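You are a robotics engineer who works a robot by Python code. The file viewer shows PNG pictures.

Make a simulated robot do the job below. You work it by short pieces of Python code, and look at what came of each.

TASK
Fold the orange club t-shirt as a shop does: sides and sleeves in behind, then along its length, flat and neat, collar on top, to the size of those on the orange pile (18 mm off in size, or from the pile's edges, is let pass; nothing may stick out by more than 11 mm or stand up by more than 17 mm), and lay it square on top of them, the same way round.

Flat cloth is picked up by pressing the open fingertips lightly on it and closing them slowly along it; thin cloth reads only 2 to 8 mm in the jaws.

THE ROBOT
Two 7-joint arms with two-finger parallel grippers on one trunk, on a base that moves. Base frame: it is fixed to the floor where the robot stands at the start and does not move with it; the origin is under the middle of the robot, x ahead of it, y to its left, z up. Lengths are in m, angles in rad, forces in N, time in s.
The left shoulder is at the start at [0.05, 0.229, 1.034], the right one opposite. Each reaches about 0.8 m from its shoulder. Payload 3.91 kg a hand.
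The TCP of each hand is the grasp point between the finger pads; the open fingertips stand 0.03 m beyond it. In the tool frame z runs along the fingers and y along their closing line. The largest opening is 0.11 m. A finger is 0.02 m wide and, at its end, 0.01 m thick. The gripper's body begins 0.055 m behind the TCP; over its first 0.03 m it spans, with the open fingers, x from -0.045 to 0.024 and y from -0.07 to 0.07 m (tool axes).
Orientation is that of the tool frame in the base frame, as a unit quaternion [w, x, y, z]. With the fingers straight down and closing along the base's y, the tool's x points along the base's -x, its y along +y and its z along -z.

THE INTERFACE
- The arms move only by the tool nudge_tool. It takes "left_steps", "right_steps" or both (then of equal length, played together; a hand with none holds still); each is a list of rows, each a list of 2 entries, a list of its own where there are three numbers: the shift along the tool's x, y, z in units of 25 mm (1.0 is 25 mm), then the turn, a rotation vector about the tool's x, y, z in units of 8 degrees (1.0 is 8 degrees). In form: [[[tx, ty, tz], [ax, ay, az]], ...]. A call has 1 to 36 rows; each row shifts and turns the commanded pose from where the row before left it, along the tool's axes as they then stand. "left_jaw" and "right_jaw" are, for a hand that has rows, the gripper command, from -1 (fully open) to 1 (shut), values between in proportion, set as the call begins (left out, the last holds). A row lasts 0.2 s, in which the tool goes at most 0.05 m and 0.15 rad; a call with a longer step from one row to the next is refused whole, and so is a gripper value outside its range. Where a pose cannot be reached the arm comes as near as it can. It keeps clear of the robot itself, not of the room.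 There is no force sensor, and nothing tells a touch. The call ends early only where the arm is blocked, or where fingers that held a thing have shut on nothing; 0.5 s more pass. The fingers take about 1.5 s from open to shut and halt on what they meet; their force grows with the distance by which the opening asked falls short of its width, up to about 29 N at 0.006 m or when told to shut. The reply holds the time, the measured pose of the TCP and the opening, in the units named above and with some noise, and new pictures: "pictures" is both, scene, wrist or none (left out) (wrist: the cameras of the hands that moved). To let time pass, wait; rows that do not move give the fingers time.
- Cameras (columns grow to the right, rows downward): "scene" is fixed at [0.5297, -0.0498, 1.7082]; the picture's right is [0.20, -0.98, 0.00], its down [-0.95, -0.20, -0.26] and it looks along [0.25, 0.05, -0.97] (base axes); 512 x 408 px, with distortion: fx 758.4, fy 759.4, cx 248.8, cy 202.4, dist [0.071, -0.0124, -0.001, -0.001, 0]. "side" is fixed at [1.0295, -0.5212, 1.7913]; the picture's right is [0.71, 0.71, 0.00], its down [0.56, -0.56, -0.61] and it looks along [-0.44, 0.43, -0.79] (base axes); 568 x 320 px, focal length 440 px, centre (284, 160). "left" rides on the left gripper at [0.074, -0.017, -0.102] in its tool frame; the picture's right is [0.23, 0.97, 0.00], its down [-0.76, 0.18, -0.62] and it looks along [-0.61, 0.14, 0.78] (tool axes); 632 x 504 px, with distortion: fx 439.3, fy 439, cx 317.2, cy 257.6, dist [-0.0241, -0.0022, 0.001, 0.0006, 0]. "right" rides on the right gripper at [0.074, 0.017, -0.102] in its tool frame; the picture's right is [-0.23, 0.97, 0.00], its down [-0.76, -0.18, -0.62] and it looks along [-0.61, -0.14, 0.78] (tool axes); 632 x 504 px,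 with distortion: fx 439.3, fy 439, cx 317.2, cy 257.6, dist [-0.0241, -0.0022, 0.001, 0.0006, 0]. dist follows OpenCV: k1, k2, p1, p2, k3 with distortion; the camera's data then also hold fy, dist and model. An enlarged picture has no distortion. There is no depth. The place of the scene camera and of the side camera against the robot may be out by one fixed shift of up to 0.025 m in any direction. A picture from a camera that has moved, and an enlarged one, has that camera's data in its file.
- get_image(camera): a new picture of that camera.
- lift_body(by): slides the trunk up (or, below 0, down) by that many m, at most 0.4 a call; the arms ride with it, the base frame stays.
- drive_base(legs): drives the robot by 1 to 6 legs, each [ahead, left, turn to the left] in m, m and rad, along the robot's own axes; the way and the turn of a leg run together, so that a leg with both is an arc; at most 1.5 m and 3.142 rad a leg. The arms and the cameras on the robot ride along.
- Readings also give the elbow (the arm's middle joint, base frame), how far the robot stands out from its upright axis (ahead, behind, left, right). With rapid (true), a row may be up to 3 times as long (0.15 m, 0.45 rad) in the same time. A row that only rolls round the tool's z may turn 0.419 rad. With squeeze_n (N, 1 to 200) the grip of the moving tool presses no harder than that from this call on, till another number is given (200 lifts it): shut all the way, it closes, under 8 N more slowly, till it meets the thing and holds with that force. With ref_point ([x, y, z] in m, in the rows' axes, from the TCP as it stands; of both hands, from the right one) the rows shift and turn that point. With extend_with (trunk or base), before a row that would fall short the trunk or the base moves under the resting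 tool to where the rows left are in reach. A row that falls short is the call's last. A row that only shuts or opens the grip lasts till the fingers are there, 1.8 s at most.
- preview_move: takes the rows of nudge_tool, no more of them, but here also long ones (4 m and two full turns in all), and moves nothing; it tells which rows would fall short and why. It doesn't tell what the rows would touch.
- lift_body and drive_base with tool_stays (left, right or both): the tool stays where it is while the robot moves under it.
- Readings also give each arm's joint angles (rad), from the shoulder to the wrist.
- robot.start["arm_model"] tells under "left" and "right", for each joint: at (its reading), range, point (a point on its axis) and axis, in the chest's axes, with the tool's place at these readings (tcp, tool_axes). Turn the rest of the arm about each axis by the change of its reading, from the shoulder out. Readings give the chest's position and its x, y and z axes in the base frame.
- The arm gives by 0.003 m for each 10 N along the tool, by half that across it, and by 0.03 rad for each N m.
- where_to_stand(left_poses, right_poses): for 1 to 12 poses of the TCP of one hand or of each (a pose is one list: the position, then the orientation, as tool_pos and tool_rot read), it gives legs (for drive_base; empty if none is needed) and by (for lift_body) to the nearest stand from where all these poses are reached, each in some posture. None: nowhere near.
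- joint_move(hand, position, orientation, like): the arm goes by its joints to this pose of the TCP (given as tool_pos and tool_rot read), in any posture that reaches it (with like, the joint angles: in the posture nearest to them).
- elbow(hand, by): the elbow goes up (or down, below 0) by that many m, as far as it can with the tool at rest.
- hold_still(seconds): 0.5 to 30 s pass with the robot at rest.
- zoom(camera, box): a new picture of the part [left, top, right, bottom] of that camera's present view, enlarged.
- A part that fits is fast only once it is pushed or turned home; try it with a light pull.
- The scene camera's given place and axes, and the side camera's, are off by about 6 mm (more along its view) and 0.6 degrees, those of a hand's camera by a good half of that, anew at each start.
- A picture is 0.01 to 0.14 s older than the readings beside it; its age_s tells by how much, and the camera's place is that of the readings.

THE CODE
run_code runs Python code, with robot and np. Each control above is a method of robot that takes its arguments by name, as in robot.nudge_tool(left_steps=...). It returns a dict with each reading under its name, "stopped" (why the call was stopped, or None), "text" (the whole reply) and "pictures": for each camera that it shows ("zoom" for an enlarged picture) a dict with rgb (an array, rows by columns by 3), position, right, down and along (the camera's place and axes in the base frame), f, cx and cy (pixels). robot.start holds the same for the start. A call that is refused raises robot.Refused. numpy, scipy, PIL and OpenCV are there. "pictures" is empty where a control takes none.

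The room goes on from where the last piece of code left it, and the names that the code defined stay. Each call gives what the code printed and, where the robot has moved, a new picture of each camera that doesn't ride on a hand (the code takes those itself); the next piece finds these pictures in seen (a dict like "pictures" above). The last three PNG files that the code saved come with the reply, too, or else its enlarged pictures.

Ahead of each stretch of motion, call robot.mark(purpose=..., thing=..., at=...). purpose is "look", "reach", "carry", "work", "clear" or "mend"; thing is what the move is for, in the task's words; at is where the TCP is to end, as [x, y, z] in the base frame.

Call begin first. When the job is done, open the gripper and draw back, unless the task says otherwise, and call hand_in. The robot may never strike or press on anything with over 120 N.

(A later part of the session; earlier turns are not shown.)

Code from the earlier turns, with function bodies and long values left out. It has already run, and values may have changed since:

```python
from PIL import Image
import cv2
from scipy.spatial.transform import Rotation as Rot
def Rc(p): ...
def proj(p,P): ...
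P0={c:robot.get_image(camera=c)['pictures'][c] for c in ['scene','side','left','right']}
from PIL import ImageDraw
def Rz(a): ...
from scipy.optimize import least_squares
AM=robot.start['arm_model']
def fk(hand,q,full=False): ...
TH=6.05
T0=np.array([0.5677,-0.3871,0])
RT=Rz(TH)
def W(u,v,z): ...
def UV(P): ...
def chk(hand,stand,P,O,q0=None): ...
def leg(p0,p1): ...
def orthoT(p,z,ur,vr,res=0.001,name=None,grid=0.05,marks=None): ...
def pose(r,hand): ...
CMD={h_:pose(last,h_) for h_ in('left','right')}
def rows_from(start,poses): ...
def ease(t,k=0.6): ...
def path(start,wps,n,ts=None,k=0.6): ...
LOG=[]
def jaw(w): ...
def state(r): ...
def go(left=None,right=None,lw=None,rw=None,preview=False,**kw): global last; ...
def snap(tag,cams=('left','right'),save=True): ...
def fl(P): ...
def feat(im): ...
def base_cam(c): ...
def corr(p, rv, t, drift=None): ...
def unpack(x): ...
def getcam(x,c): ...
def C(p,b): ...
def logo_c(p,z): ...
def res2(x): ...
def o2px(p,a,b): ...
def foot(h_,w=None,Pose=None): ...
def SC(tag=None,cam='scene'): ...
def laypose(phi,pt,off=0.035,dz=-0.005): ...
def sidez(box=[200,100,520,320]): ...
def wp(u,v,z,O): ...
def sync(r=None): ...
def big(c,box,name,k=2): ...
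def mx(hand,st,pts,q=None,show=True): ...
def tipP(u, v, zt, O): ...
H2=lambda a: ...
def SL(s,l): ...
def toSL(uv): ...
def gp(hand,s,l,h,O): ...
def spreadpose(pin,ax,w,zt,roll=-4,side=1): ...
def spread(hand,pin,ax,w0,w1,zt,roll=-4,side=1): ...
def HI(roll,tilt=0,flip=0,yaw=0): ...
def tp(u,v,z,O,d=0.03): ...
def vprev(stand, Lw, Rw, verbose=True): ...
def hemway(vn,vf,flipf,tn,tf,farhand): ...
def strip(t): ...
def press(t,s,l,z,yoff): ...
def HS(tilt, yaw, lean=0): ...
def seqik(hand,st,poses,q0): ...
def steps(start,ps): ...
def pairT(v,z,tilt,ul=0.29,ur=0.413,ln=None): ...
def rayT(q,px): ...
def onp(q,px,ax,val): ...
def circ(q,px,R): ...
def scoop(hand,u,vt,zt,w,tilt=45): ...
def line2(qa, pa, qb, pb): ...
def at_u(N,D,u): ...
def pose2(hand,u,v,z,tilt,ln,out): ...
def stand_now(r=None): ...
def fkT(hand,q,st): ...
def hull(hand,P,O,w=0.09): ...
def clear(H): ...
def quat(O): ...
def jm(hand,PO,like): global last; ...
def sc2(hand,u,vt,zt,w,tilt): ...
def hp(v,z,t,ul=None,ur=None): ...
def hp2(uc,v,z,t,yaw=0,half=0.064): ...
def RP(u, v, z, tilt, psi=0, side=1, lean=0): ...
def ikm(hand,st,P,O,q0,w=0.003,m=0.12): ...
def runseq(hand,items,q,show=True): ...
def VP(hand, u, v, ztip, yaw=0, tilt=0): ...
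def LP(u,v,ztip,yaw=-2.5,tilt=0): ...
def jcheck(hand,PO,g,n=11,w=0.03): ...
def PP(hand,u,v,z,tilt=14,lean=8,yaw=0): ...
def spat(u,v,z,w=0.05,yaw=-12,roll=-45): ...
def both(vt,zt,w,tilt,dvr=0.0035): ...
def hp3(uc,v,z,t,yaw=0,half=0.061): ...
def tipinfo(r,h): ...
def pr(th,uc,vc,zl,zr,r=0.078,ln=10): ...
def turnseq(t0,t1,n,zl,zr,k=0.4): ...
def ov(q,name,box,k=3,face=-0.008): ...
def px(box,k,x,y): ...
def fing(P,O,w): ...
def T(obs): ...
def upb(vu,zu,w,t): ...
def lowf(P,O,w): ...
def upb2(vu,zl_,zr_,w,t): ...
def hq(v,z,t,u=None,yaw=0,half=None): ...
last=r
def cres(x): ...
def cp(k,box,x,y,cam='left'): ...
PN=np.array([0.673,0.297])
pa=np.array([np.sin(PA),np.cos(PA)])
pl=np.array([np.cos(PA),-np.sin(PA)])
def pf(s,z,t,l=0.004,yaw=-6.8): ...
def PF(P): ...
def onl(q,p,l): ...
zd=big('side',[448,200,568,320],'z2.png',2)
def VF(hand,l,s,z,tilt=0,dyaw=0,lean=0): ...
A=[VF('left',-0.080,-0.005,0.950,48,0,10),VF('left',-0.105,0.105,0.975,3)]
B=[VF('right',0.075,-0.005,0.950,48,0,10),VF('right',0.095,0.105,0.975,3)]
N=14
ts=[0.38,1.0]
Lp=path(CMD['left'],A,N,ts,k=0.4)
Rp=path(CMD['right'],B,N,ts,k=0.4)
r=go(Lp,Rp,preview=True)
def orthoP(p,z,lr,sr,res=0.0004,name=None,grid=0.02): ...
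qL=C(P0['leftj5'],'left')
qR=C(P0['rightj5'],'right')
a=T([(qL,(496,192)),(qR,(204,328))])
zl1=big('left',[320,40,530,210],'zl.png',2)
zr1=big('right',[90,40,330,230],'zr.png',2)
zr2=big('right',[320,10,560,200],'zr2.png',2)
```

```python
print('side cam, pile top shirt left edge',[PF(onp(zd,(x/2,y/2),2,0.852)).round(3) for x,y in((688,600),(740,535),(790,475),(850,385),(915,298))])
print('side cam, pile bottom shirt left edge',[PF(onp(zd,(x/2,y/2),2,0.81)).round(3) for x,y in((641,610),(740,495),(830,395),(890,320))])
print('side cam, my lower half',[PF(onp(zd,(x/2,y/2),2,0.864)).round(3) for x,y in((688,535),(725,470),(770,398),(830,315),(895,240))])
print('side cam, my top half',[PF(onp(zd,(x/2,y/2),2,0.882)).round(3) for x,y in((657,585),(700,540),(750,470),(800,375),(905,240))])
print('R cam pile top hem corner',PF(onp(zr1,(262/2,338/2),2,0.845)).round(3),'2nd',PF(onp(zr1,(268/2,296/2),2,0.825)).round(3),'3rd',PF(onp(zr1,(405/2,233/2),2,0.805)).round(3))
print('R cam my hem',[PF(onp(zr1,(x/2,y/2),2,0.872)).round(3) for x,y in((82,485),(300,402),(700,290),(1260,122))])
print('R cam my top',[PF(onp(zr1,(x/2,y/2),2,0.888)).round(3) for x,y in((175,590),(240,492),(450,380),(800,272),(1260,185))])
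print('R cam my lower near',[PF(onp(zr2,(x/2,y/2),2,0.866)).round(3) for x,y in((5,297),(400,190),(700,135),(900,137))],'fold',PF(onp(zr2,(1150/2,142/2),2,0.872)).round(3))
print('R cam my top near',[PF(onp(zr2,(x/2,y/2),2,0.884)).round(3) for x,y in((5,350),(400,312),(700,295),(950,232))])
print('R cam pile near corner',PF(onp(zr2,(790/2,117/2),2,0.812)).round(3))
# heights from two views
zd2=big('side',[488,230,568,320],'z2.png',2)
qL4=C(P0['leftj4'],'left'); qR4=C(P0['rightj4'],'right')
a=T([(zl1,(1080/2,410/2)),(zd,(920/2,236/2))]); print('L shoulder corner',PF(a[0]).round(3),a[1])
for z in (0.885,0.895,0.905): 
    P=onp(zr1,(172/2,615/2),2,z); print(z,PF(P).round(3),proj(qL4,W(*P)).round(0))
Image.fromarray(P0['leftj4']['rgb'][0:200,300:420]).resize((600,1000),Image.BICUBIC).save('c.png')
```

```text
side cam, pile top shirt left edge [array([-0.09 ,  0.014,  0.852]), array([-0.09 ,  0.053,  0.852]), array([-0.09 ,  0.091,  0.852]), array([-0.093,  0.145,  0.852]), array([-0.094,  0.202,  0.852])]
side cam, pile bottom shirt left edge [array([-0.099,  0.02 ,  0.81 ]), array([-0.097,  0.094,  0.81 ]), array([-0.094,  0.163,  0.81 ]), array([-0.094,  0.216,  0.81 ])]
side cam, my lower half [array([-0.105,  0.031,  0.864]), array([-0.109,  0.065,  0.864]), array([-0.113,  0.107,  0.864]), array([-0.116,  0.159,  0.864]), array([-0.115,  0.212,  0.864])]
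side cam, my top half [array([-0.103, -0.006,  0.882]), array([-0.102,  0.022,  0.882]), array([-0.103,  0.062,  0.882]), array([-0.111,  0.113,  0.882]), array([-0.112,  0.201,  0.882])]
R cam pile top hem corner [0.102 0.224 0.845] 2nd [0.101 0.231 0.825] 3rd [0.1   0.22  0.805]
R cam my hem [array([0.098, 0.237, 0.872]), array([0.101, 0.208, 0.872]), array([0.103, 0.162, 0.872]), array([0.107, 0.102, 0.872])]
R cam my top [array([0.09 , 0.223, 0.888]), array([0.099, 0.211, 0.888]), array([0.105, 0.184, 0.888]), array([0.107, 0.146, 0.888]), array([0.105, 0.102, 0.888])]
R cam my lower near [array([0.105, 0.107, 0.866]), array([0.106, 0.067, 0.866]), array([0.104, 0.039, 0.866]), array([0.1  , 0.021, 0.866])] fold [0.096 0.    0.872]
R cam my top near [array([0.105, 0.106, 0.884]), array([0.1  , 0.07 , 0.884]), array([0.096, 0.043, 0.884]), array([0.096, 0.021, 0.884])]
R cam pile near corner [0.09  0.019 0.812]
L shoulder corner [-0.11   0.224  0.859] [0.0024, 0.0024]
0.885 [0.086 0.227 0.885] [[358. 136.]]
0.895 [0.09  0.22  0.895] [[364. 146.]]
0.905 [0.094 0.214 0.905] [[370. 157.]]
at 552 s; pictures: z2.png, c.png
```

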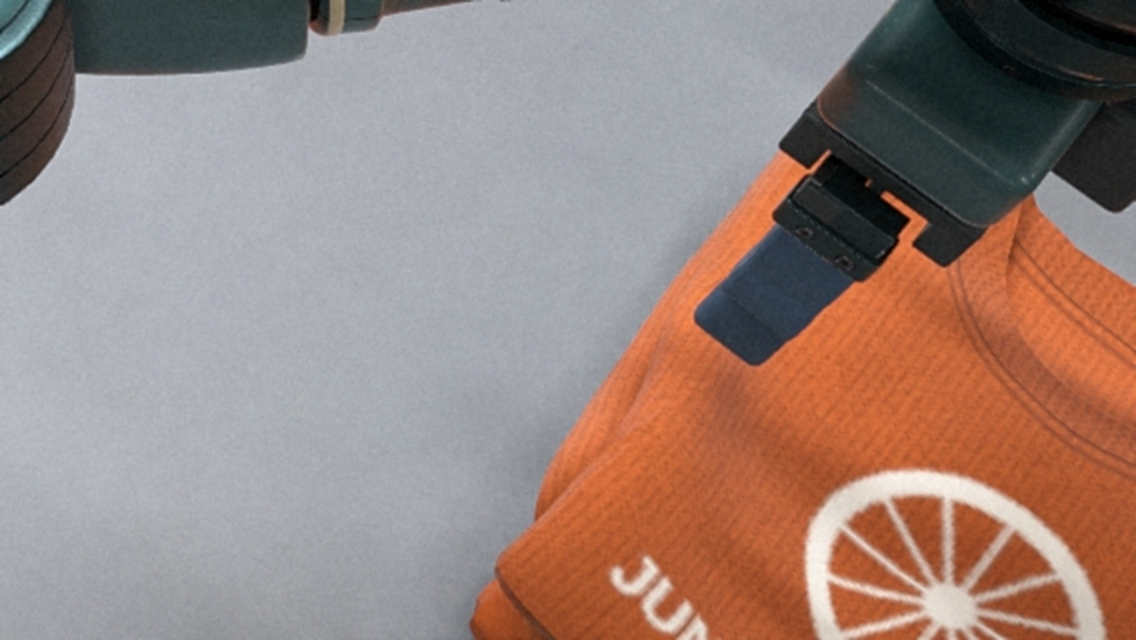

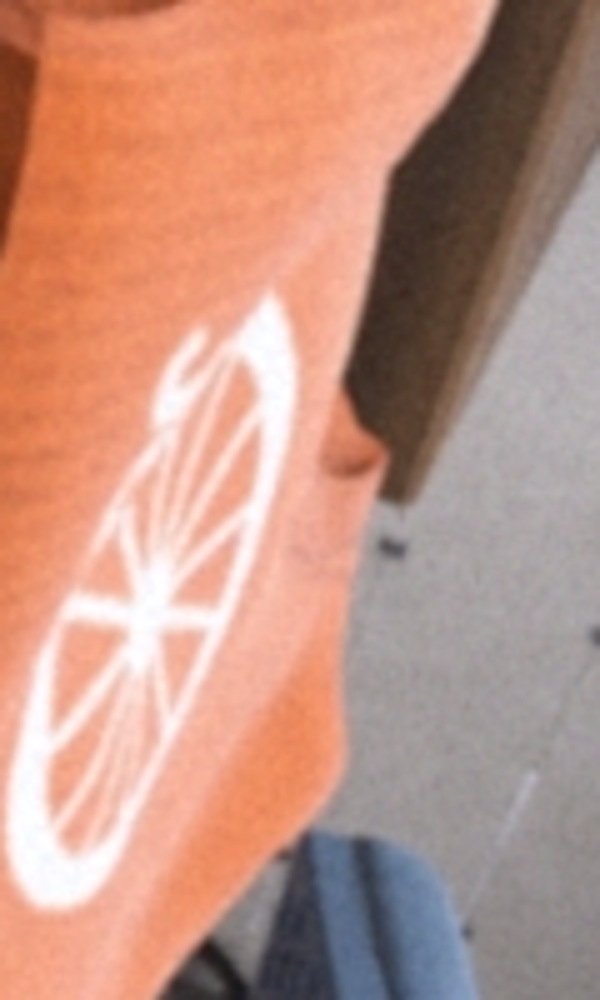

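```python
ks=[k for k in P0 if k.startswith('scene')]; print(ks)
for i,r in enumerate(LOG[:77]):
    print(i,r['time'],'L',tipinfo(r,'left'),'| R',tipinfo(r,'right'),np.round(stand_now(r),2))
```

```text
0 zt12 w0.004 [ 0.32 -0.26 -0.58  1.19]
10 38.8 L [0.185 0.285 1.145] yaw-165 zt10 w0.004 | R [0.478 0.275 1.07 ] yaw-180 zt8 w0.004 [ 0.32 -0.26 -0.58  1.19]
11 43.1 L [0.054 0.295 1.151] yaw165 zt5 w0.004 | R [0.336 0.193 1.182] yaw165 zt5 w0.004 [ 0.32 -0.26 -0.58  1.2 ]
12 49.0 L [0.13  0.364 1.069] yaw175 zt12 w0.004 | R [0.424 0.306 1.051] yaw-180 zt10 w0.004 [ 0.32 -0.26 -0.58  1.19]
13 51.9 L [0.07  0.447 1.009] yaw172 zt25 w0.004 | R [0.339 0.321 1.058] yaw180 zt12 w0.004 [ 0.32 -0.26 -0.58  1.19]
14 59.9 L [0.132 0.469 0.968] yaw-170 zt20 w0.004 | R [0.433 0.459 0.935] yaw-177 zt20 w0.004 [ 0.32 -0.19 -0.58  1.1 ]
15 61.9 L [0.169 0.479 0.946] yaw-158 zt18 w0.004 | R [0.461 0.517 0.877] yaw-174 zt24 w0.004 [ 0.32 -0.19 -0.58  1.1 ]
16 64.2 L [0.161 0.397 0.818] yaw-147 zt5 w0.004 | R [0.454 0.5   0.825] yaw-176 zt20 w0.004 [ 0.32 -0.19 -0.58  1.1 ]
17 67.3 L [0.124 0.583 0.905] yaw-177 zt36 w0.004 | R [0.417 0.535 0.854] yaw-176 zt29 w0.004 [ 0.32 -0.19 -0.58  1.1 ]
18 70.3 L [0.144 0.386 0.82 ] yaw-156 zt3 w0.004 | R [0.434 0.483 0.824] yaw-176 zt17 w0.004 [ 0.32 -0.19 -0.58  1.1 ]
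19 71.8 L [0.162 0.408 0.808] yaw-146 zt0 w0.004 | R [0.455 0.496 0.82 ] yaw-175 zt18 w0.004 [ 0.32 -0.19 -0.58  1.1 ]
20 72.9 L [0.147 0.399 0.808] yaw-146 zt0 w0.044 | R [0.472 0.497 0.82 ] yaw-175 zt18 w0.045 [ 0.32 -0.19 -0.58  1.1 ]
21 75.2 L [0.15 0.2  0.93] yaw-170 zt0 w0.044 | R [0.49  0.29  0.941] yaw-170 zt0 w0.045 [ 0.32 -0.19 -0.58  1.1 ]
22 77.0 L [0.165 0.385 0.855] yaw-160 zt0 w0.040 | R [0.47  0.345 0.871] yaw-165 zt0 w0.040 [ 0.32 -0.19 -0.58  1.1 ]
23 78.8 L [0.163 0.402 0.802] yaw-138 zt0 w0.020 | R [0.471 0.345 0.87 ] yaw-165 zt0 w0.040 [ 0.32 -0.19 -0.58  1.1 ]
24 79.5 L [0.16  0.398 0.801] yaw-138 zt0 w0.032 | R [0.471 0.345 0.87 ] yaw-165 zt0 w0.040 [ 0.32 -0.19 -0.58  1.1 ]
25 80.2 L [0.155 0.394 0.801] yaw-138 zt0 w0.044 | R [0.471 0.345 0.87 ] yaw-165 zt0 w0.040 [ 0.32 -0.19 -0.58  1.1 ]
26 81.1 L [0.151 0.39  0.8  ] yaw-138 zt0 w0.056 | R [0.471 0.345 0.87 ] yaw-165 zt0 w0.040 [ 0.32 -0.19 -0.58  1.1 ]
27 82.2 L [0.151 0.39  0.82 ] yaw-138 zt0 w0.056 | R [0.47  0.345 0.87 ] yaw-165 zt0 w0.040 [ 0.32 -0.19 -0.58  1.09]
28 83.9 L [0.166 0.401 0.8  ] yaw-138 zt0 w0.018 | R [0.47  0.345 0.871] yaw-165 zt0 w0.040 [ 0.32 -0.19 -0.58  1.1 ]
29 84.6 L [0.163 0.399 0.8  ] yaw-138 zt0 w0.026 | R [0.47  0.345 0.87 ] yaw-165 zt0 w0.040 [ 0.32 -0.19 -0.58  1.1 ]
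30 85.3 L [0.16  0.396 0.8  ] yaw-138 zt0 w0.034 | R [0.471 0.345 0.87 ] yaw-165 zt0 w0.040 [ 0.32 -0.19 -0.58  1.1 ]
31 86.0 L [0.157 0.394 0.8  ] yaw-138 zt0 w0.041 | R [0.471 0.345 0.87 ] yaw-165 zt0 w0.040 [ 0.32 -0.19 -0.58  1.1 ]
32 87.6 L [0.157 0.393 0.8  ] yaw-138 zt0 w0.041 | R [0.457 0.348 0.804] yaw-165 zt0 w0.006 [ 0.32 -0.19 -0.58  1.1 ]
33 89.6 L [0.157 0.394 0.8  ] yaw-138 zt0 w0.041 | R [0.499 0.3   0.804] yaw-173 zt0 w0.006 [ 0.32 -0.19 -0.58  1.1 ]
34 90.7 L [0.155 0.382 0.848] yaw-143 zt3 w0.042 | R [0.499 0.302 0.823] yaw-173 zt4 w0.006 [ 0.32 -0.19 -0.58  1.1 ]
35 92.9 L [0.161 0.184 0.824] yaw-174 zt22 w0.033 | R [0.487 0.305 0.827] yaw-175 zt22 w0.033 [ 0.32 -0.19 -0.58  1.1 ]
36 98.1 L [0.127 0.335 0.804] yaw165 zt0 w0.011 | R [0.487 0.304 0.827] yaw-175 zt22 w0.033 [ 0.32 -0.19 -0.58  1.1 ]
37 99.5 L [0.129 0.28  0.88 ] yaw175 zt0 w0.012 | R [0.487 0.305 0.827] yaw-175 zt22 w0.033 [ 0.32 -0.19 -0.58  1.1 ]
38 102.8 L [0.123 0.298 0.815] yaw162 zt0 w0.003 | R [0.241 0.454 0.809] yaw-152 zt22 w0.020 [ 0.32 -0.19 -0.58  1.1 ]
39 103.9 L [0.123 0.297 0.802] yaw162 zt0 w0.003 | R [0.241 0.453 0.809] yaw-152 zt22 w0.020 [ 0.32 -0.19 -0.58  1.1 ]
40 105.7 L [0.107 0.262 0.8  ] yaw170 zt0 w0.003 | R [0.24  0.453 0.809] yaw-152 zt22 w0.020 [ 0.32 -0.19 -0.58  1.09]
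41 106.8 L [0.107 0.26  0.829] yaw171 zt0 w0.003 | R [0.244 0.452 0.843] yaw-152 zt22 w0.020 [ 0.32 -0.19 -0.58  1.1 ]
42 109.1 L [0.168 0.139 0.866] yaw-160 zt8 w0.033 | R [0.457 0.306 0.858] yaw-162 zt22 w0.033 [ 0.32 -0.19 -0.58  1.1 ]
43 111.0 L [0.176 0.127 0.804] yaw-158 zt20 w0.033 | R [0.458 0.299 0.807] yaw-164 zt22 w0.033 [ 0.32 -0.19 -0.58  1.1 ]
44 111.8 L [0.178 0.127 0.804] yaw-158 zt20 w0.023 | R [0.453 0.298 0.807] yaw-164 zt22 w0.023 [ 0.32 -0.19 -0.58  1.1 ]
45 112.6 L [0.179 0.127 0.804] yaw-158 zt20 w0.013 | R [0.448 0.296 0.807] yaw-164 zt22 w0.013 [ 0.32 -0.19 -0.58  1.1 ]
46 113.5 L [0.18  0.128 0.804] yaw-158 zt20 w0.003 | R [0.444 0.296 0.807] yaw-164 zt22 w0.004 [ 0.32 -0.19 -0.58  1.1 ]
47 116.1 L [0.192 0.116 0.915] yaw-168 zt3 w0.003 | R [0.487 0.179 0.851] yaw-174 zt8 w0.004 [ 0.32 -0.19 -0.58  1.1 ]
48 119.2 L [0.159 0.292 0.841] yaw-173 zt32 w0.003 | R [0.472 0.271 0.837] yaw-173 zt42 w0.004 [ 0.32 -0.19 -0.58  1.1 ]
49 120.5 L [0.159 0.286 0.867] yaw-173 zt42 w0.003 | R [0.481 0.268 0.837] yaw-173 zt44 w0.004 [ 0.32 -0.19 -0.58  1.1 ]
50 123.8 L [0.15  0.316 0.985] yaw-173 zt0 w0.040 | R [0.503 0.32  0.97 ] yaw-173 zt0 w0.040 [ 0.32 -0.19 -0.58  1.1 ]
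51 125.5 L [0.174 0.204 0.885] yaw-173 zt8 w0.040 | R [0.485 0.219 0.866] yaw-173 zt8 w0.040 [ 0.32 -0.19 -0.58  1.1 ]
52 128.1 L [0.171 0.222 0.815] yaw-177 zt0 w0.040 | R [0.299 0.243 0.811] yaw-164 zt26 w0.002 [ 0.32 -0.19 -0.58  1.1 ]
53 133.3 L [0.168 0.295 0.815] yaw-177 zt0 w0.040 | R [0.299 0.243 0.811] yaw-164 zt26 w0.002 [ 0.32 -0.19 -0.58  1.1 ]
54 135.6 L [0.159 0.218 0.875] yaw-173 zt5 w0.040 | R [0.299 0.243 0.811] yaw-164 zt26 w0.002 [ 0.32 -0.19 -0.58  1.1 ]
55 140.2 L [0.165 0.279 0.803] yaw-83 zt4 w0.003 | R [0.486 0.209 0.866] yaw-173 zt8 w0.020 [ 0.32 -0.19 -0.57  1.1 ]
56 141.3 L [0.163 0.301 0.805] yaw-83 zt4 w0.050 | R [0.485 0.209 0.866] yaw-173 zt8 w0.020 [ 0.32 -0.19 -0.58  1.1 ]
57 142.2 L [0.16  0.321 0.806] yaw-83 zt4 w0.090 | R [0.485 0.209 0.866] yaw-173 zt8 w0.020 [ 0.32 -0.19 -0.58  1.1 ]
58 143.6 L [0.16  0.322 0.837] yaw-83 zt4 w0.090 | R [0.485 0.209 0.866] yaw-173 zt8 w0.020 [ 0.32 -0.19 -0.58  1.1 ]
59 145.0 L [0.111 0.313 0.844] yaw-79 zt2 w0.067 | R [0.485 0.209 0.866] yaw-173 zt8 w0.020 [ 0.32 -0.19 -0.58  1.1 ]
60 146.1 L [0.111 0.313 0.802] yaw-79 zt2 w0.067 | R [0.485 0.209 0.866] yaw-173 zt8 w0.020 [ 0.32 -0.19 -0.58  1.1 ]
61 146.6 L [0.112 0.313 0.801] yaw-79 zt2 w0.067 | R [0.485 0.209 0.866] yaw-173 zt8 w0.020 [ 0.32 -0.19 -0.58  1.1 ]
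62 147.7 L [0.115 0.294 0.801] yaw-79 zt1 w0.108 | R [0.485 0.209 0.866] yaw-173 zt8 w0.020 [ 0.32 -0.19 -0.58  1.1 ]
63 150.7 L [0.115 0.294 0.801] yaw-79 zt1 w0.108 | R [0.464 0.249 0.806] yaw-122 zt3 w0.002 [ 0.32 -0.19 -0.58  1.1 ]
64 152.3 L [0.115 0.294 0.801] yaw-79 zt1 w0.108 | R [0.49  0.28  0.808] yaw-128 zt3 w0.086 [ 0.32 -0.19 -0.58  1.1 ]
65 155.7 L [0.2   0.171 0.9  ] yaw-150 zt0 w0.108 | R [0.474 0.228 0.871] yaw-165 zt5 w0.086 [ 0.32 -0.19 -0.58  1.1 ]
66 158.2 L [0.199 0.17  0.9  ] yaw-150 zt0 w0.108 | R [0.413 0.278 0.806] yaw-163 zt2 w0.003 [ 0.32 -0.19 -0.58  1.1 ]
67 160.3 L [0.199 0.17  0.9  ] yaw-150 zt0 w0.108 | R [0.459 0.292 0.807] yaw-163 zt2 w0.100 [ 0.32 -0.19 -0.58  1.1 ]
68 163.0 L [0.181 0.365 0.855] yaw-84 zt0 w0.080 | R [0.436 0.379 0.855] yaw-174 zt0 w0.100 [ 0.32 -0.19 -0.58  1.1 ]
69 165.9 L [0.182 0.297 0.802] yaw-84 zt0 w0.080 | R [0.436 0.312 0.805] yaw-174 zt0 w0.060 [ 0.32 -0.25 -0.48  1.1 ]
70 168.7 L [0.208 0.32  0.802] yaw-122 zt0 w0.080 | R [0.417 0.174 0.805] yaw148 zt0 w0.059 [ 0.32 -0.25 -0.48  1.1 ]
71 172.1 L [0.355 0.305 0.802] yaw-180 zt0 w0.080 | R [0.343 0.05  0.804] yaw90 zt0 w0.059 [ 0.32 -0.25 -0.48  1.1 ]
72 173.0 L [0.355 0.293 0.802] yaw180 zt0 w0.080 | R [0.342 0.038 0.804] yaw90 zt0 w0.059 [ 0.32 -0.25 -0.48  1.1 ]
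73 178.2 L [0.26  0.191 0.875] yaw-90 zt48 w0.080 | R [0.383 0.191 0.874] yaw90 zt48 w0.060 [ 0.32 -0.25 -0.48  1.1 ]
74 182.1 L [ 0.271 -0.014  0.798] yaw-90 zt48 w0.090 | R [ 0.44  -0.012  0.801] yaw90 zt48 w0.090 [ 0.35 -0.47 -0.65  1.1 ]
75 183.7 L [0.286 0.011 0.818] yaw-90 zt48 w0.090 | R [0.429 0.012 0.821] yaw90 zt48 w0.090 [ 0.35 -0.47 -0.65  1.1 ]
76 187.0 L [ 0.2   -0.043  0.817] yaw-90 zt48 w0.090 | R [ 0.509 -0.043  0.816] yaw90 zt48 w0.090 [ 0.35 -0.47 -0.65  1.1 ]
at 552 s; pictures: none, as the robot has not moved
```

```python
print(ks)
ims=[]
for k in ks:
    try:
        q=C(P0[k],'scene'); im=Image.fromarray(orthoT(q,0.805,(0.0,0.56),(0.0,0.62),0.002)); ImageDraw.Draw(im).text((3,3),k,fill=(255,255,0)); ims.append(im)
    except Exception as e: print(k,e)
n=len(ims); cols=6; w,h=ims[0].size
for part,sl in (('a.png',ims[:18]),('b.png',ims[18:36])):
    if sl:
        c=Image.new('RGB',(w*cols,h*((len(sl)+cols-1)//cols)))
        for i,im in enumerate(sl): c.paste(im,((i%cols)*w,(i//cols)*h))
        c.save(part)
import glob,os
print([os.path.basename(f) for f in glob.glob('*.png')])
```

```text
['scene', 'scene2', 'scene3', 'scene9', 'scene10', 'scene11', 'scene12', 'scene13', 'scene14', 'scene15', 'scene16', 'scene17', 'scene18', 'scene20', 'scenen0', 'scenen1', 'scenen3', 'scenen4', 'scenen6', 'scenen15', 'scenen16', 'scenen17', 'scenen18', 'scenen20', 'scenen22', 'scenen25', 'scenen43', 'scenen47', 'scenen51', 'scenen54', 'scener0', 'scener2', 'scenes0', 'scenef1', 'scenef2', 'scenef3', 'sceneg0', 'sceneg3', 'sceneg4', 'sceneg5', 'sceneg6', 'sceneh0', 'sceneh3', 'sceneh4', 'scenei0']
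['o3.png', 'o_scene.png', 'zr2.png', 'pile.png', 'a.png', 'c.png', 'sc.png', 'z3.png', 'z1.png', 'o1.png', 'z.png', 'oL.png', 'zr.png', 'oS.png', 'left.png', 'o2.png', 'z2.png', 'oR.png', 'zl.png', 'o.png', 'zs.png', 'o_side.png', 'side.png', 'b.png', 'right.png']
at 552 s; pictures: a.png, b.png
```

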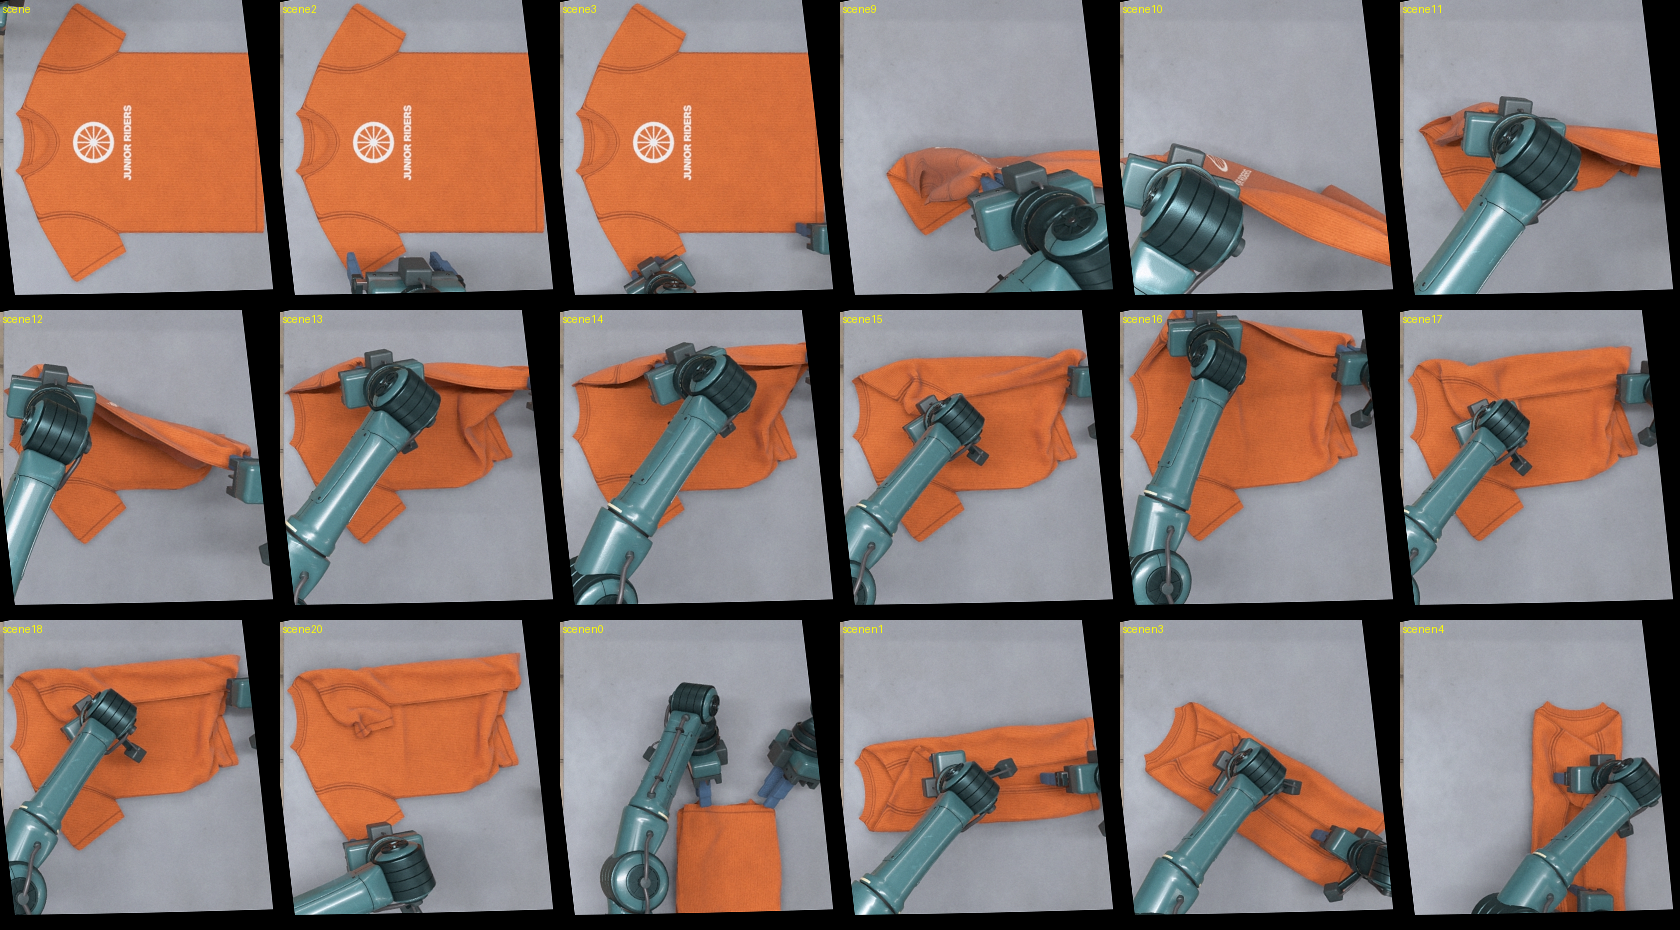

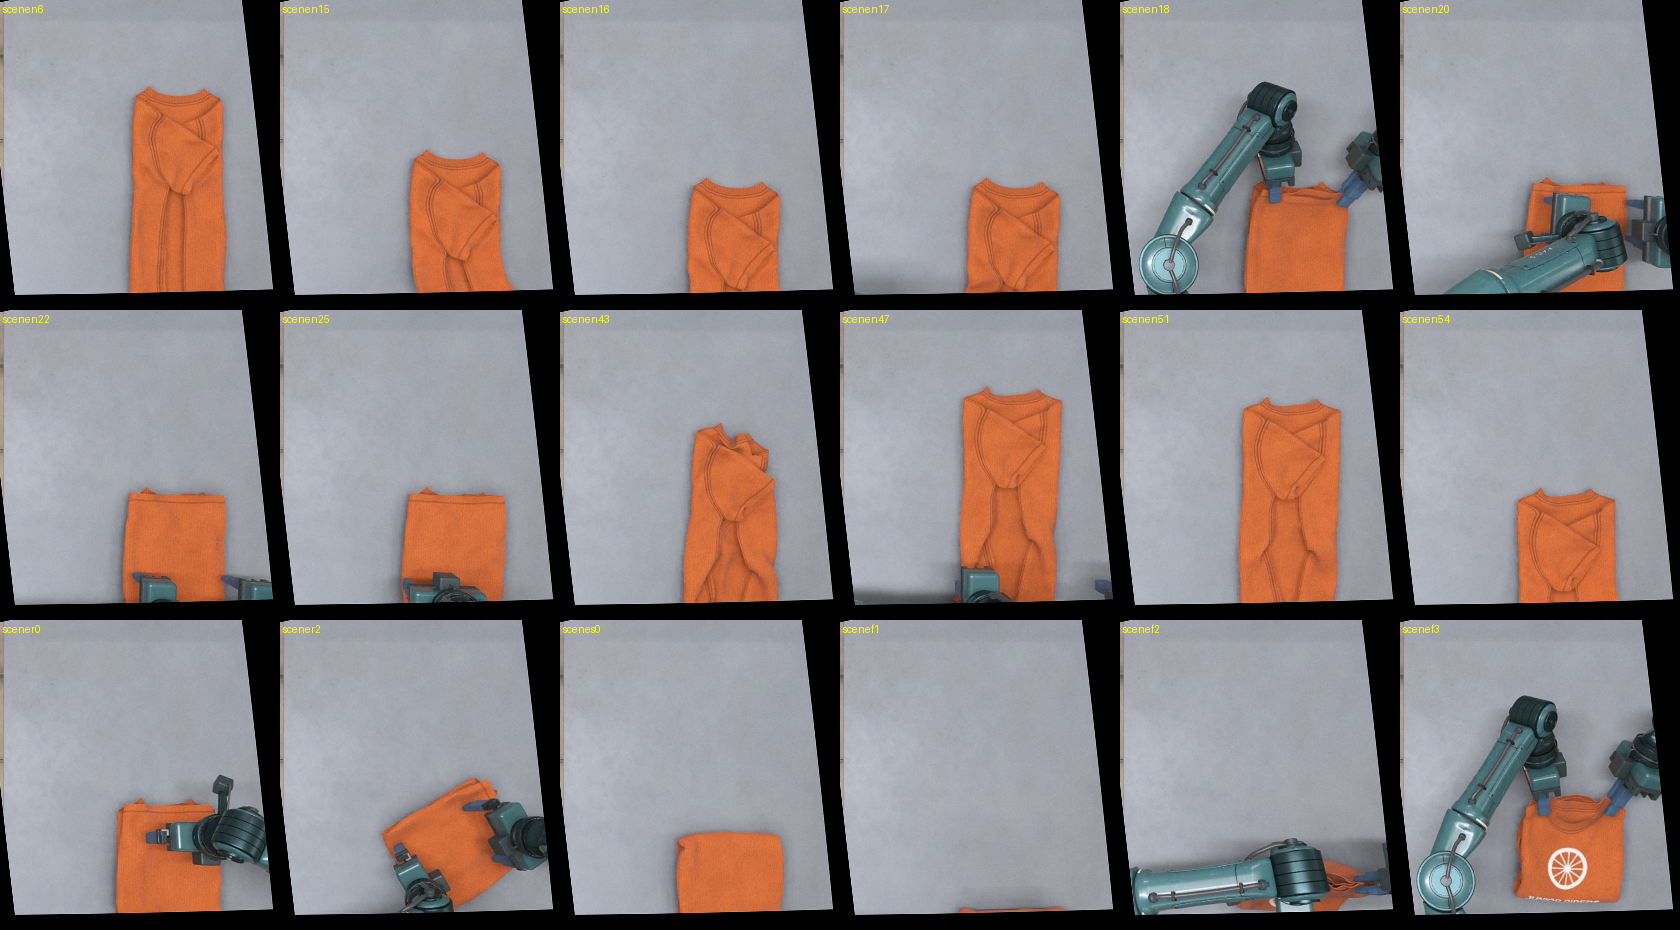

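```python
MP=RT@np.array([[pl[0],pa[0],0],[pl[1],pa[1],0],[0,0,1]])   # pile frame -> base
def WP(l,s,z): c=PN+s*pa+l*pl; return W(c[0],c[1],z)
def SO(hand,th,eta,tau,cam=1):
    th,eta,tau=np.radians([th,eta,tau]); i=np.array([1 if hand=='left' else -1,0,0.])
    et=np.array([0,np.cos(th),np.sin(th)]); en=np.array([0,-np.sin(th),np.cos(th)])
    f=np.cos(tau)*(np.cos(eta)*i-np.sin(eta)*en)+np.sin(tau)*et
    x=cam*(et-(et@f)*f); x/=np.linalg.norm(x); y=np.cross(f,x)
    return MP@np.c_[x,y,f]
def SP(hand,l,s,z,th,eta,tau,cam=1,w=0.0):
    # w>0: (l,s,z) is the tip of the lower pad
    O=SO(hand,th,eta,tau,cam); y=O[:,1] if O[2,1]>0 else -O[:,1]
    return (WP(l,s,z)+y*w/2-O[:,2]*0.03,O)
st=stand_now()
for cam in (1,-1):
  for h_,l in (('left',-0.10),('right',0.085)):
    seq=[SP(h_,l*1.3,0.16,0.93,0,55,25,cam),SP(h_,l,0.19,0.885,0,30,25,cam),SP(h_,l,0.16,0.96,40,20,22,cam),SP(h_,l,0.09,1.04,70,10,18,cam),SP(h_,l,0.0,1.05,100,0,15,cam),SP(h_,l,-0.09,0.97,130,-10,12,cam),SP(h_,l,-0.15,0.88,160,-22,10,cam),SP(h_,l,-0.175,0.822,180,-33,10,cam)]
    print(h_,cam); runseq(h_,[(st,p) for p in seq],np.array(last[h_+'_joint angles']))
    print('   min z',[hull(h_,*p,0.03)[:,2].min().round(3) for p in seq])
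```

```text
left 1
   [0.55 0.46 0.95] 0.0 [ 1.32  0.62 -1.16  1.33  1.46 -1.06 -2.33] elbow [0.23 0.19 1.04]
   [0.58 0.49 0.9 ] 0.0 [ 1.05  0.49 -0.89  1.07  1.76 -0.84 -2.73] elbow [0.27 0.17 0.96]
   [0.57 0.46 0.96] 0.062 [ 0.81  0.64 -0.75  1.59  1.57 -0.43 -2.88] elbow [0.22 0.13 0.93]
   [0.56 0.4  1.03] 0.0 [ 1.4   0.85 -1.65  1.45  0.52  0.77 -1.82] elbow [0.17 0.16 1.05]
   [0.55 0.32 1.04] 0.0 [ 1.37  0.92 -1.6   1.57  0.32  1.   -2.16] elbow [0.16 0.14 1.05]
   [0.53 0.23 0.97] 0.0 [ 1.29  1.   -1.63  1.72  0.01  1.07 -2.59] elbow [0.14 0.13 1.04]
   [0.53 0.18 0.89] 0.0 [ 1.25  1.08 -1.68  1.92 -0.41  0.88 -2.88] elbow [0.12 0.11 1.04]
   [0.53 0.15 0.84] 0.0 [ 1.32  1.11 -1.83  2.1  -0.85  0.62 -2.84] elbow [0.11 0.1  1.05]
   min z [np.float64(0.912), np.float64(0.853), np.float64(0.879), np.float64(0.948), np.float64(0.966), np.float64(0.885), np.float64(0.826), np.float64(0.8)]
right 1
   [0.82 0.42 0.95] 0.0 [ 1.28  0.52 -1.03  1.18  1.47 -1.15 -2.54] elbow [0.98 0.05 1.03]
   [0.81 0.46 0.9 ] 0.004 [ 1.03  0.32 -0.6   0.88  1.58 -1.08 -2.88] elbow [0.93 0.05 0.95]
   [0.8  0.42 0.96] 0.088 [ 0.83  0.58 -0.69  1.55  1.57 -0.55 -2.88] elbow [ 0.99 -0.02  0.93]
   [0.8  0.36 1.03] 0.0 [ 1.42  0.76 -1.67  1.27  0.43  0.95 -1.69] elbow [1.04 0.   1.06]
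   [0.79 0.28 1.04] 0.0 [ 1.38  0.85 -1.6   1.39  0.27  1.19 -2.07] elbow [ 1.05 -0.02  1.05]
   [0.77 0.2  0.97] 0.0 [ 1.3   0.94 -1.61  1.55 -0.03  1.28 -2.55] elbow [ 1.07 -0.05  1.04]
   [0.76 0.14 0.89] 0.0 [ 1.18  1.05 -1.56  1.78 -0.46  1.12 -2.88] elbow [ 1.08 -0.08  1.03]
   [0.76 0.11 0.84] 0.0 [ 1.    1.12 -1.41  1.98 -0.92  0.93 -2.88] elbow [ 1.09 -0.11  1.01]
   min z [np.float64(0.912), np.float64(0.853), np.float64(0.879), np.float64(0.948), np.float64(0.966), np.float64(0.885), np.float64(0.826), np.float64(0.8)]
left -1
   [0.55 0.46 0.95] 0.0 [ 1.21  0.57 -0.95  1.33  1.33 -1.16  0.79] elbow [0.25 0.18 1.01]
   [0.58 0.49 0.9 ] 0.0 [ 0.98  0.44 -0.72  1.07  1.61 -0.93  0.43] elbow [0.28 0.17 0.95]
   [0.57 0.46 0.96] 0.0 [ 0.7   0.39 -0.36  1.31  1.81 -0.82 -0.33] elbow [0.28 0.12 0.89]
   [0.56 0.4  1.03] 0.0 [ 0.64  0.33 -0.18  1.45  2.   -1.05 -0.81] elbow [0.29 0.11 0.87]
   [0.55 0.32 1.04] 0.0 [ 0.57  0.32 -0.1   1.57  2.11 -1.34 -1.25] elbow [0.29 0.1  0.86]
   [0.53 0.23 0.97] 0.0 [ 0.4   0.36 -0.11  1.72  2.06 -1.58 -1.76] elbow [0.27 0.05 0.83]
   [0.53 0.18 0.89] 0.0 [ 0.23  0.45 -0.16  1.92  1.81 -1.64 -2.25] elbow [0.23 0.01 0.83]
   [0.53 0.15 0.84] 0.0 [ 0.1   0.52 -0.22  2.1   1.52 -1.56 -2.49] elbow [ 0.21 -0.02  0.83]
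   min z [np.float64(0.912), np.float64(0.858), np.float64(0.893), np.float64(0.929), np.float64(0.924), np.float64(0.88), np.float64(0.834), np.float64(0.8)]
right -1
   [0.82 0.42 0.95] 0.0 [ 1.21  0.47 -0.87  1.17  1.36 -1.23  0.58] elbow [0.97 0.05 1.01]
   [0.81 0.46 0.9 ] 0.0 [ 1.05  0.32 -0.63  0.84  1.63 -1.08  0.22] elbow [0.93 0.06 0.96]
   [0.8  0.42 0.96] 0.0 [ 0.79  0.3  -0.3   1.12  1.84 -1.   -0.45] elbow [0.93 0.02 0.9 ]
   [0.8  0.36 1.03] 0.0 [ 0.74  0.28 -0.15  1.27  2.02 -1.23 -0.86] elbow [0.92 0.01 0.89]
   [0.79 0.28 1.04] 0.0 [ 0.67  0.27 -0.07  1.39  2.13 -1.52 -1.27] elbow [ 0.92 -0.01  0.87]
   [0.77 0.2  0.97] 0.0 [ 0.49  0.31 -0.07  1.56  2.07 -1.78 -1.78] elbow [ 0.92 -0.05  0.84]
   [0.76 0.14 0.89] 0.0 [ 0.31  0.4  -0.1   1.78  1.83 -1.84 -2.31] elbow [ 0.93 -0.11  0.83]
   [0.76 0.11 0.84] 0.0 [ 0.16  0.47 -0.14  1.98  1.57 -1.75 -2.6 ] elbow [ 0.94 -0.15  0.82]
   min z [np.float64(0.912), np.float64(0.858), np.float64(0.893), np.float64(0.929), np.float64(0.924), np.float64(0.88), np.float64(0.834), np.float64(0.8)]
at 552 s; pictures: none, as the robot has not moved
```

```python
def elb(hand,q,st): return UV(fkT(hand,q,st)[2][3])
def swivel(hand,st,PO,q,dz):
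    # raise the elbow by dz with the tool at rest
    u,v,hd,zc=st; Cc=W(u,v,zc); Rb=Rz(TH+90+hd); Pp=Rb.T@(PO[0]-Cc); Op=Rb.T@PO[1]; rg=np.array(AM[hand]['range']); z0=elb(hand,q,st)[2]
    for k in (0.33,0.66,1):
        q0=q
        def f(x):
            p,o=fk(hand,x); return np.r_[p-Pp,0.3*Rot.from_matrix(o@Op.T).as_rotvec(),0.1*(elb(hand,x,st)[2]-z0-k*dz),0.001*(x-q0)]
        q=least_squares(f,np.clip(q,rg[:,0]+.06,rg[:,1]-.06),bounds=(rg[:,0]+.05,rg[:,1]-.05)).x
    return q
def simseq(hand,st,start,wps,q,n=24,show=False):
    ps=path(start,wps,n,k=0.0); out=[]
    for p in ps:
        q2,e=ikm(hand,st,*p,q); out.append((e,elb(hand,q2,st)[2],np.abs(q2-q).max(),q2)); q=q2
    if show:
        for o in out[1::3]: print('   ',round(o[0],3),o[1].round(2),o[2].round(2),o[3].round(2))
    return q,max(o[0] for o in out),min(o[1] for o in out),max(o[2] for o in out)
def flipw(h_,l,cam,taus,etas):
    K=[(0.165,0.95,35),(0.10,1.025,62),(0.01,1.04,88),(-0.08,0.975,112),(-0.145,0.89,132),(-0.172,0.835,145)]
    return [SP(h_,l,s,z,th,e,t,cam) for (s,z,th),e,t in zip(K,etas,taus)]
for zc in (1.094,1.16):
  st2=(st[0],st[1],st[2],zc)
  for cam in (-1,1):
    for h_,l in (('left',-0.10),('right',0.085)):
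        g=SP(h_,l,0.19,0.885,8,35,33,cam)
        q0,e0,_,_=simseq(h_,st2,CMD[h_],[SP(h_,l*1.3,0.16,0.93,0,55,28,cam),g],np.array(last[h_+'_joint angles']),10)
        for dz in (0,0.1):
            q1=swivel(h_,st2,g,q0,dz) if dz else q0
            for nm,taus,etas in (('A',(25,15,10,8,8,8),(25,15,0,-15,-28,-36)),('B',(15,-5,-15,-15,-10,-5),(25,15,0,-15,-28,-36))):
                q2,e,zmin,dq=simseq(h_,st2,g,flipw(h_,l,cam,taus,etas),q1,18)
                print(zc,cam,h_,dz,nm,'e0 %.3f elbow0 %.2f | e %.3f zmin %.2f dq %.2f'%(e0,elb(h_,q1,st2)[2],e,zmin,dq),q1.round(1),q2.round(1))
```

```text
1.094 -1 left 0 A e0 0.000 elbow0 0.95 | e 0.000 zmin 0.85 dq 0.31 [ 1.   0.6 -0.9  1.3  1.4 -0.6  0.6] [ 0.3  0.6 -0.4  1.8  1.8 -1.6 -2.1]
1.094 -1 left 0 B e0 0.000 elbow0 0.95 | e 0.000 zmin 0.88 dq 0.34 [ 1.   0.6 -0.9  1.3  1.4 -0.6  0.6] [ 0.3  0.8 -0.5  2.   1.8 -1.3 -2. ]
1.094 -1 left 0.1 A e0 0.000 elbow0 1.05 | e 0.000 zmin 0.89 dq 0.30 [ 1.4  0.7 -1.7  1.3  2.1 -0.2  0.4] [ 0.5  0.7 -0.7  1.8  2.  -1.4 -2.2]
1.094 -1 left 0.1 B e0 0.000 elbow0 1.05 | e 0.000 zmin 0.96 dq 0.36 [ 1.4  0.7 -1.7  1.3  2.1 -0.2  0.4] [ 0.7  1.  -1.   2.   2.  -1.  -2.1]
1.094 -1 right 0 A e0 0.000 elbow0 0.94 | e 0.000 zmin 0.85 dq 0.24 [ 0.9  0.4 -0.8  1.1  1.5 -0.8  0.3] [ 0.4  0.5 -0.3  1.7  1.8 -1.9 -2.2]
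1.094 -1 right 0 B e0 0.000 elbow0 0.94 | e 0.000 zmin 0.87 dq 0.27 [ 0.9  0.4 -0.8  1.1  1.5 -0.8  0.3] [ 0.3  0.7 -0.4  1.9  1.8 -1.6 -2.1]
1.094 -1 right 0.1 A e0 0.000 elbow0 1.04 | e 0.000 zmin 0.92 dq 0.25 [ 1.4  0.6 -1.6  1.1  2.4 -0.4  0. ] [ 0.6  0.8 -0.8  1.7  2.1 -1.5 -2.3]
1.094 -1 right 0.1 B e0 0.000 elbow0 1.04 | e 0.000 zmin 0.98 dq 0.26 [ 1.4  0.6 -1.6  1.1  2.4 -0.4  0. ] [ 0.8  1.  -1.1  1.9  2.1 -1.2 -2.3]
1.094 1 left 0 A e0 0.000 elbow0 0.97 | e 0.075 zmin 0.92 dq 1.09 [ 1.1  0.6 -1.1  1.3  1.5 -0.5 -2.5] [ 1.5  0.9 -2.1  1.8 -0.4  0.9 -2.7]
1.094 1 left 0 B e0 0.000 elbow0 0.97 | e 0.127 zmin 0.93 dq 1.34 [ 1.1  0.6 -1.1  1.3  1.5 -0.5 -2.5] [ 1.8  0.9 -2.4  2.  -0.3  0.6 -2.8]
1.094 1 left 0.1 A e0 0.000 elbow0 1.07 | e 0.075 zmin 0.92 dq 1.09 [ 1.5  0.7 -1.8  1.3  2.4 -0.2 -3. ] [ 1.5  0.9 -2.1  1.8 -0.4  0.9 -2.7]
1.094 1 left 0.1 B e0 0.000 elbow0 1.07 | e 0.127 zmin 0.93 dq 1.34 [ 1.5  0.7 -1.8  1.3  2.4 -0.2 -3. ] [ 1.8  0.9 -2.4  2.  -0.3  0.6 -2.8]
1.094 1 right 0 A e0 0.000 elbow0 0.95 | e 0.122 zmin 0.93 dq 1.09 [ 1.   0.5 -0.9  1.1  1.7 -0.7 -2.8] [ 1.6  0.9 -2.1  1.7 -0.3  1.1 -2.8]
1.094 1 right 0 B e0 0.000 elbow0 0.95 | e 0.160 zmin 0.94 dq 1.67 [ 1.   0.5 -0.9  1.1  1.7 -0.7 -2.8] [ 1.7  1.  -2.3  1.9 -0.4  0.8 -2.8]
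1.094 1 right 0.1 A e0 0.000 elbow0 1.01 | e 0.122 zmin 0.93 dq 1.09 [ 1.3  0.6 -1.4  1.2  2.1 -0.4 -3. ] [ 1.6  0.9 -2.1  1.7 -0.3  1.1 -2.8]
1.094 1 right 0.1 B e0 0.000 elbow0 1.01 | e 0.160 zmin 0.94 dq 1.67 [ 1.3  0.6 -1.4  1.2  2.1 -0.4 -3. ] [ 1.7  1.  -2.3  1.9 -0.4  0.8 -2.8]
1.16 -1 left 0 A e0 0.000 elbow0 0.99 | e 0.000 zmin 0.90 dq 0.31 [ 0.9  0.5 -0.9  1.2  1.5 -0.5  0.4] [ 0.3  0.5 -0.4  1.7  1.8 -1.6 -2.3]
1.16 -1 left 0 B e0 0.000 elbow0 0.99 | e 0.000 zmin 0.93 dq 0.35 [ 0.9  0.5 -0.9  1.2  1.5 -0.5  0.4] [ 0.3  0.7 -0.6  1.9  1.7 -1.3 -2.2]
1.16 -1 left 0.1 A e0 0.000 elbow0 1.08 | e 0.000 zmin 0.97 dq 0.27 [ 1.3  0.6 -1.7  1.2  2.7 -0.2 -0.2] [ 0.5  0.8 -0.9  1.7  2.1 -1.3 -2.4]
1.16 -1 left 0.1 B e0 0.000 elbow0 1.08 | e 0.000 zmin 1.03 dq 0.22 [ 1.3  0.6 -1.7  1.2  2.7 -0.2 -0.2] [ 0.8  1.  -1.3  1.9  2.1 -0.9 -2.3]
1.16 -1 right 0 A e0 0.000 elbow0 0.98 | e 0.000 zmin 0.90 dq 0.25 [ 0.9  0.4 -0.7  1.   1.6 -0.7  0.1] [ 0.3  0.5 -0.4  1.6  1.8 -1.8 -2.4]
1.16 -1 right 0 B e0 0.000 elbow0 0.98 | e 0.000 zmin 0.92 dq 0.26 [ 0.9  0.4 -0.7  1.   1.6 -0.7  0.1] [ 0.3  0.7 -0.5  1.8  1.7 -1.5 -2.3]
1.16 -1 right 0.1 A e0 0.000 elbow0 1.08 | e 0.000 zmin 0.98 dq 0.25 [ 1.3  0.5 -1.7  1.   2.8 -0.4 -0.4] [ 0.6  0.8 -1.   1.6  2.1 -1.5 -2.5]
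1.16 -1 right 0.1 B e0 0.000 elbow0 1.08 | e 0.000 zmin 1.03 dq 0.20 [ 1.3  0.5 -1.7  1.   2.8 -0.4 -0.4] [ 0.8  1.  -1.3  1.8  2.2 -1.1 -2.5]
1.16 1 left 0 A e0 0.000 elbow0 1.01 | e 0.074 zmin 0.98 dq 1.02 [ 0.9  0.6 -1.1  1.2  1.7 -0.4 -2.8] [ 1.4  0.8 -2.1  1.7 -0.3  0.9 -2.9]
1.16 1 left 0 B e0 0.000 elbow0 1.01 | e 0.119 zmin 0.98 dq 1.16 [ 0.9  0.6 -1.1  1.2  1.7 -0.4 -2.8] [ 1.6  0.9 -2.3  1.9 -0.3  0.6 -2.9]
1.16 1 left 0.1 A e0 0.000 elbow0 1.06 | e 0.074 zmin 0.98 dq 1.02 [ 1.2  0.6 -1.5  1.2  2.2 -0.2 -3. ] [ 1.4  0.8 -2.1  1.7 -0.3  0.9 -2.9]
1.16 1 left 0.1 B e0 0.000 elbow0 1.06 | e 0.119 zmin 0.98 dq 1.16 [ 1.2  0.6 -1.5  1.2  2.2 -0.2 -3. ] [ 1.6  0.9 -2.3  1.9 -0.3  0.6 -2.9]
1.16 1 right 0 A e0 0.014 elbow0 0.99 | e 0.102 zmin 0.98 dq 1.19 [ 0.9  0.4 -0.8  1.1  1.6 -0.6 -2.9] [ 1.3  0.8 -2.   1.6 -0.4  1.1 -2.9]
1.16 1 right 0 B e0 0.014 elbow0 0.99 | e 0.151 zmin 0.99 dq 1.42 [ 0.9  0.4 -0.8  1.1  1.6 -0.6 -2.9] [ 1.5  0.9 -2.2  1.8 -0.4  0.8 -2.9]
1.16 1 right 0.1 A e0 0.014 elbow0 1.00 | e 0.102 zmin 0.98 dq 1.19 [ 0.9  0.5 -0.9  1.1  1.7 -0.6 -3. ] [ 1.3  0.8 -2.   1.6 -0.4  1.1 -2.9]
1.16 1 right 0.1 B e0 0.014 elbow0 1.00 | e 0.151 zmin 0.99 dq 1.42 [ 0.9  0.5 -0.9  1.1  1.7 -0.6 -3. ] [ 1.5  0.9 -2.2  1.8 -0.4  0.8 -2.9]
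at 552 s; pictures: none, as the robot has not moved
```

```python
robot.mark(purpose='mend',thing='t-shirt on the pile is 2-3 cm too wide: take its shoulders to open the lengthwise fold',at=[float(x) for x in SP('left',-0.10,0.188,0.875,8,35,33,-1,0.006)[0]])
r=robot.lift_body(by=0.065,tool_stays='both'); last=r; sync(); state(r)
wq=0.055
A=[SP('left',-0.140,0.150,0.935,0,60,24,-1,wq),SP('left',-0.146,0.168,0.885,6,35,33,-1,wq)]
B=[SP('right',0.125,0.150,0.935,0,60,24,-1,wq),SP('right',0.130,0.175,0.890,6,35,33,-1,wq)]
N=20; ts=[0.72,1.0]
Lp=path(CMD['left'],A,N,ts,k=0.4); Rp=path(CMD['right'],B,N,ts,k=0.4)
print(steps(CMD['left'],Lp),steps(CMD['right'],Rp))
st=stand_now()
for h_,ps in (('left',Lp),('right',Rp)):
    print([PF(hull(h_,*p,0.07))[:,2].min().round(3) for p in ps[::3]])
    print(simseq(h_,st,CMD[h_],ps,np.array(last[h_+'_joint angles']),20)[1:])
r=go(Lp,Rp,preview=True)
if 'every row' in r['text'] and max(steps(CMD['left'],Lp)[1],steps(CMD['right'],Rp)[1])<0.15:
    go(Lp,Rp,lw=wq,rw=wq); snap('k0'); print(UV(last['left_elbow']).round(3),UV(last['right_elbow']).round(3))
```

```text
left uvz [0.5833 0.4134 1.0053] err mm [0. 0. 0.] rot 0.0 w 0.1005 q [ 1.56  0.25 -1.4   1.    1.43 -1.67 -0.77]
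right uvz [0.7819 0.3847 1.0043] err mm [0. 0. 0.] rot 0.0 w 0.1001 q [ 1.53  0.22 -1.33  0.92  1.36 -1.69 -0.94]
t 554.2 stopped None chest [ 0.5612 -0.1915  1.1575]
(np.float64(0.0104), 0.152) (np.float64(0.0097), 0.151)
[np.float64(0.973), np.float64(0.972), np.float64(0.961), np.float64(0.945), np.float64(0.927), np.float64(0.902), np.float64(0.874)]
(2.366606662635388e-05, np.float64(1.0044483774816), np.float64(0.1255917047055043))
[np.float64(0.972), np.float64(0.971), np.float64(0.961), np.float64(0.945), np.float64(0.927), np.float64(0.904), np.float64(0.878)]
(1.6617310233668355e-05, np.float64(0.9922889300924886), np.float64(0.116022246690345))
every row is in reach
at 554 s; pictures: scene, side
```

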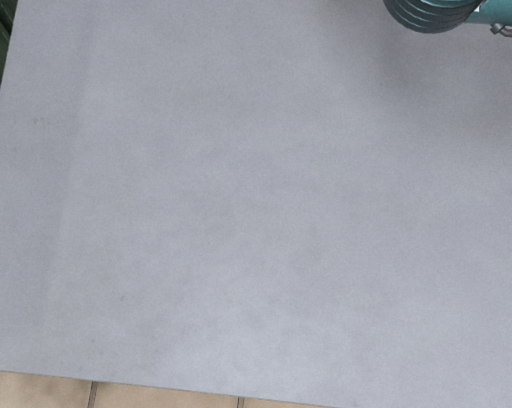

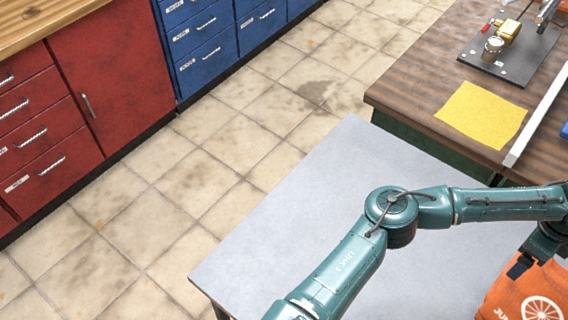

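```python
N=22
Lp=path(CMD['left'],A,N,ts,k=0.4); Rp=path(CMD['right'],B,N,ts,k=0.4)
print(steps(CMD['left'],Lp),steps(CMD['right'],Rp))
go(Lp,Rp,lw=wq,rw=wq); snap('k0'); print(UV(last['left_elbow']).round(3),UV(last['right_elbow']).round(3))
```

```text
(np.float64(0.0094), 0.138) (np.float64(0.0088), 0.138)
left uvz [0.5461 0.4651 0.9198] err mm [ 1.   0.  -0.2] rot 0.4 w 0.0551 q [ 0.86  0.65 -0.93  1.36  1.53 -0.54  0.53]
right uvz [0.8292 0.4307 0.9258] err mm [ 0.4 -0.1  0.8] rot 0.3 w 0.0554 q [ 0.87  0.5  -0.75  1.16  1.62 -0.76  0.24]
t 559.0 stopped None chest [ 0.5612 -0.1913  1.159 ]
["left joints allow a turn about the tool's z of: [3.491, -2.443]", "right joints allow a turn about the tool's z of: [2.793, -3.142]"]
[0.215 0.136 1.001] [0.975 0.002 0.992]
at 559 s; pictures: scene, side, left.png, right.png
```

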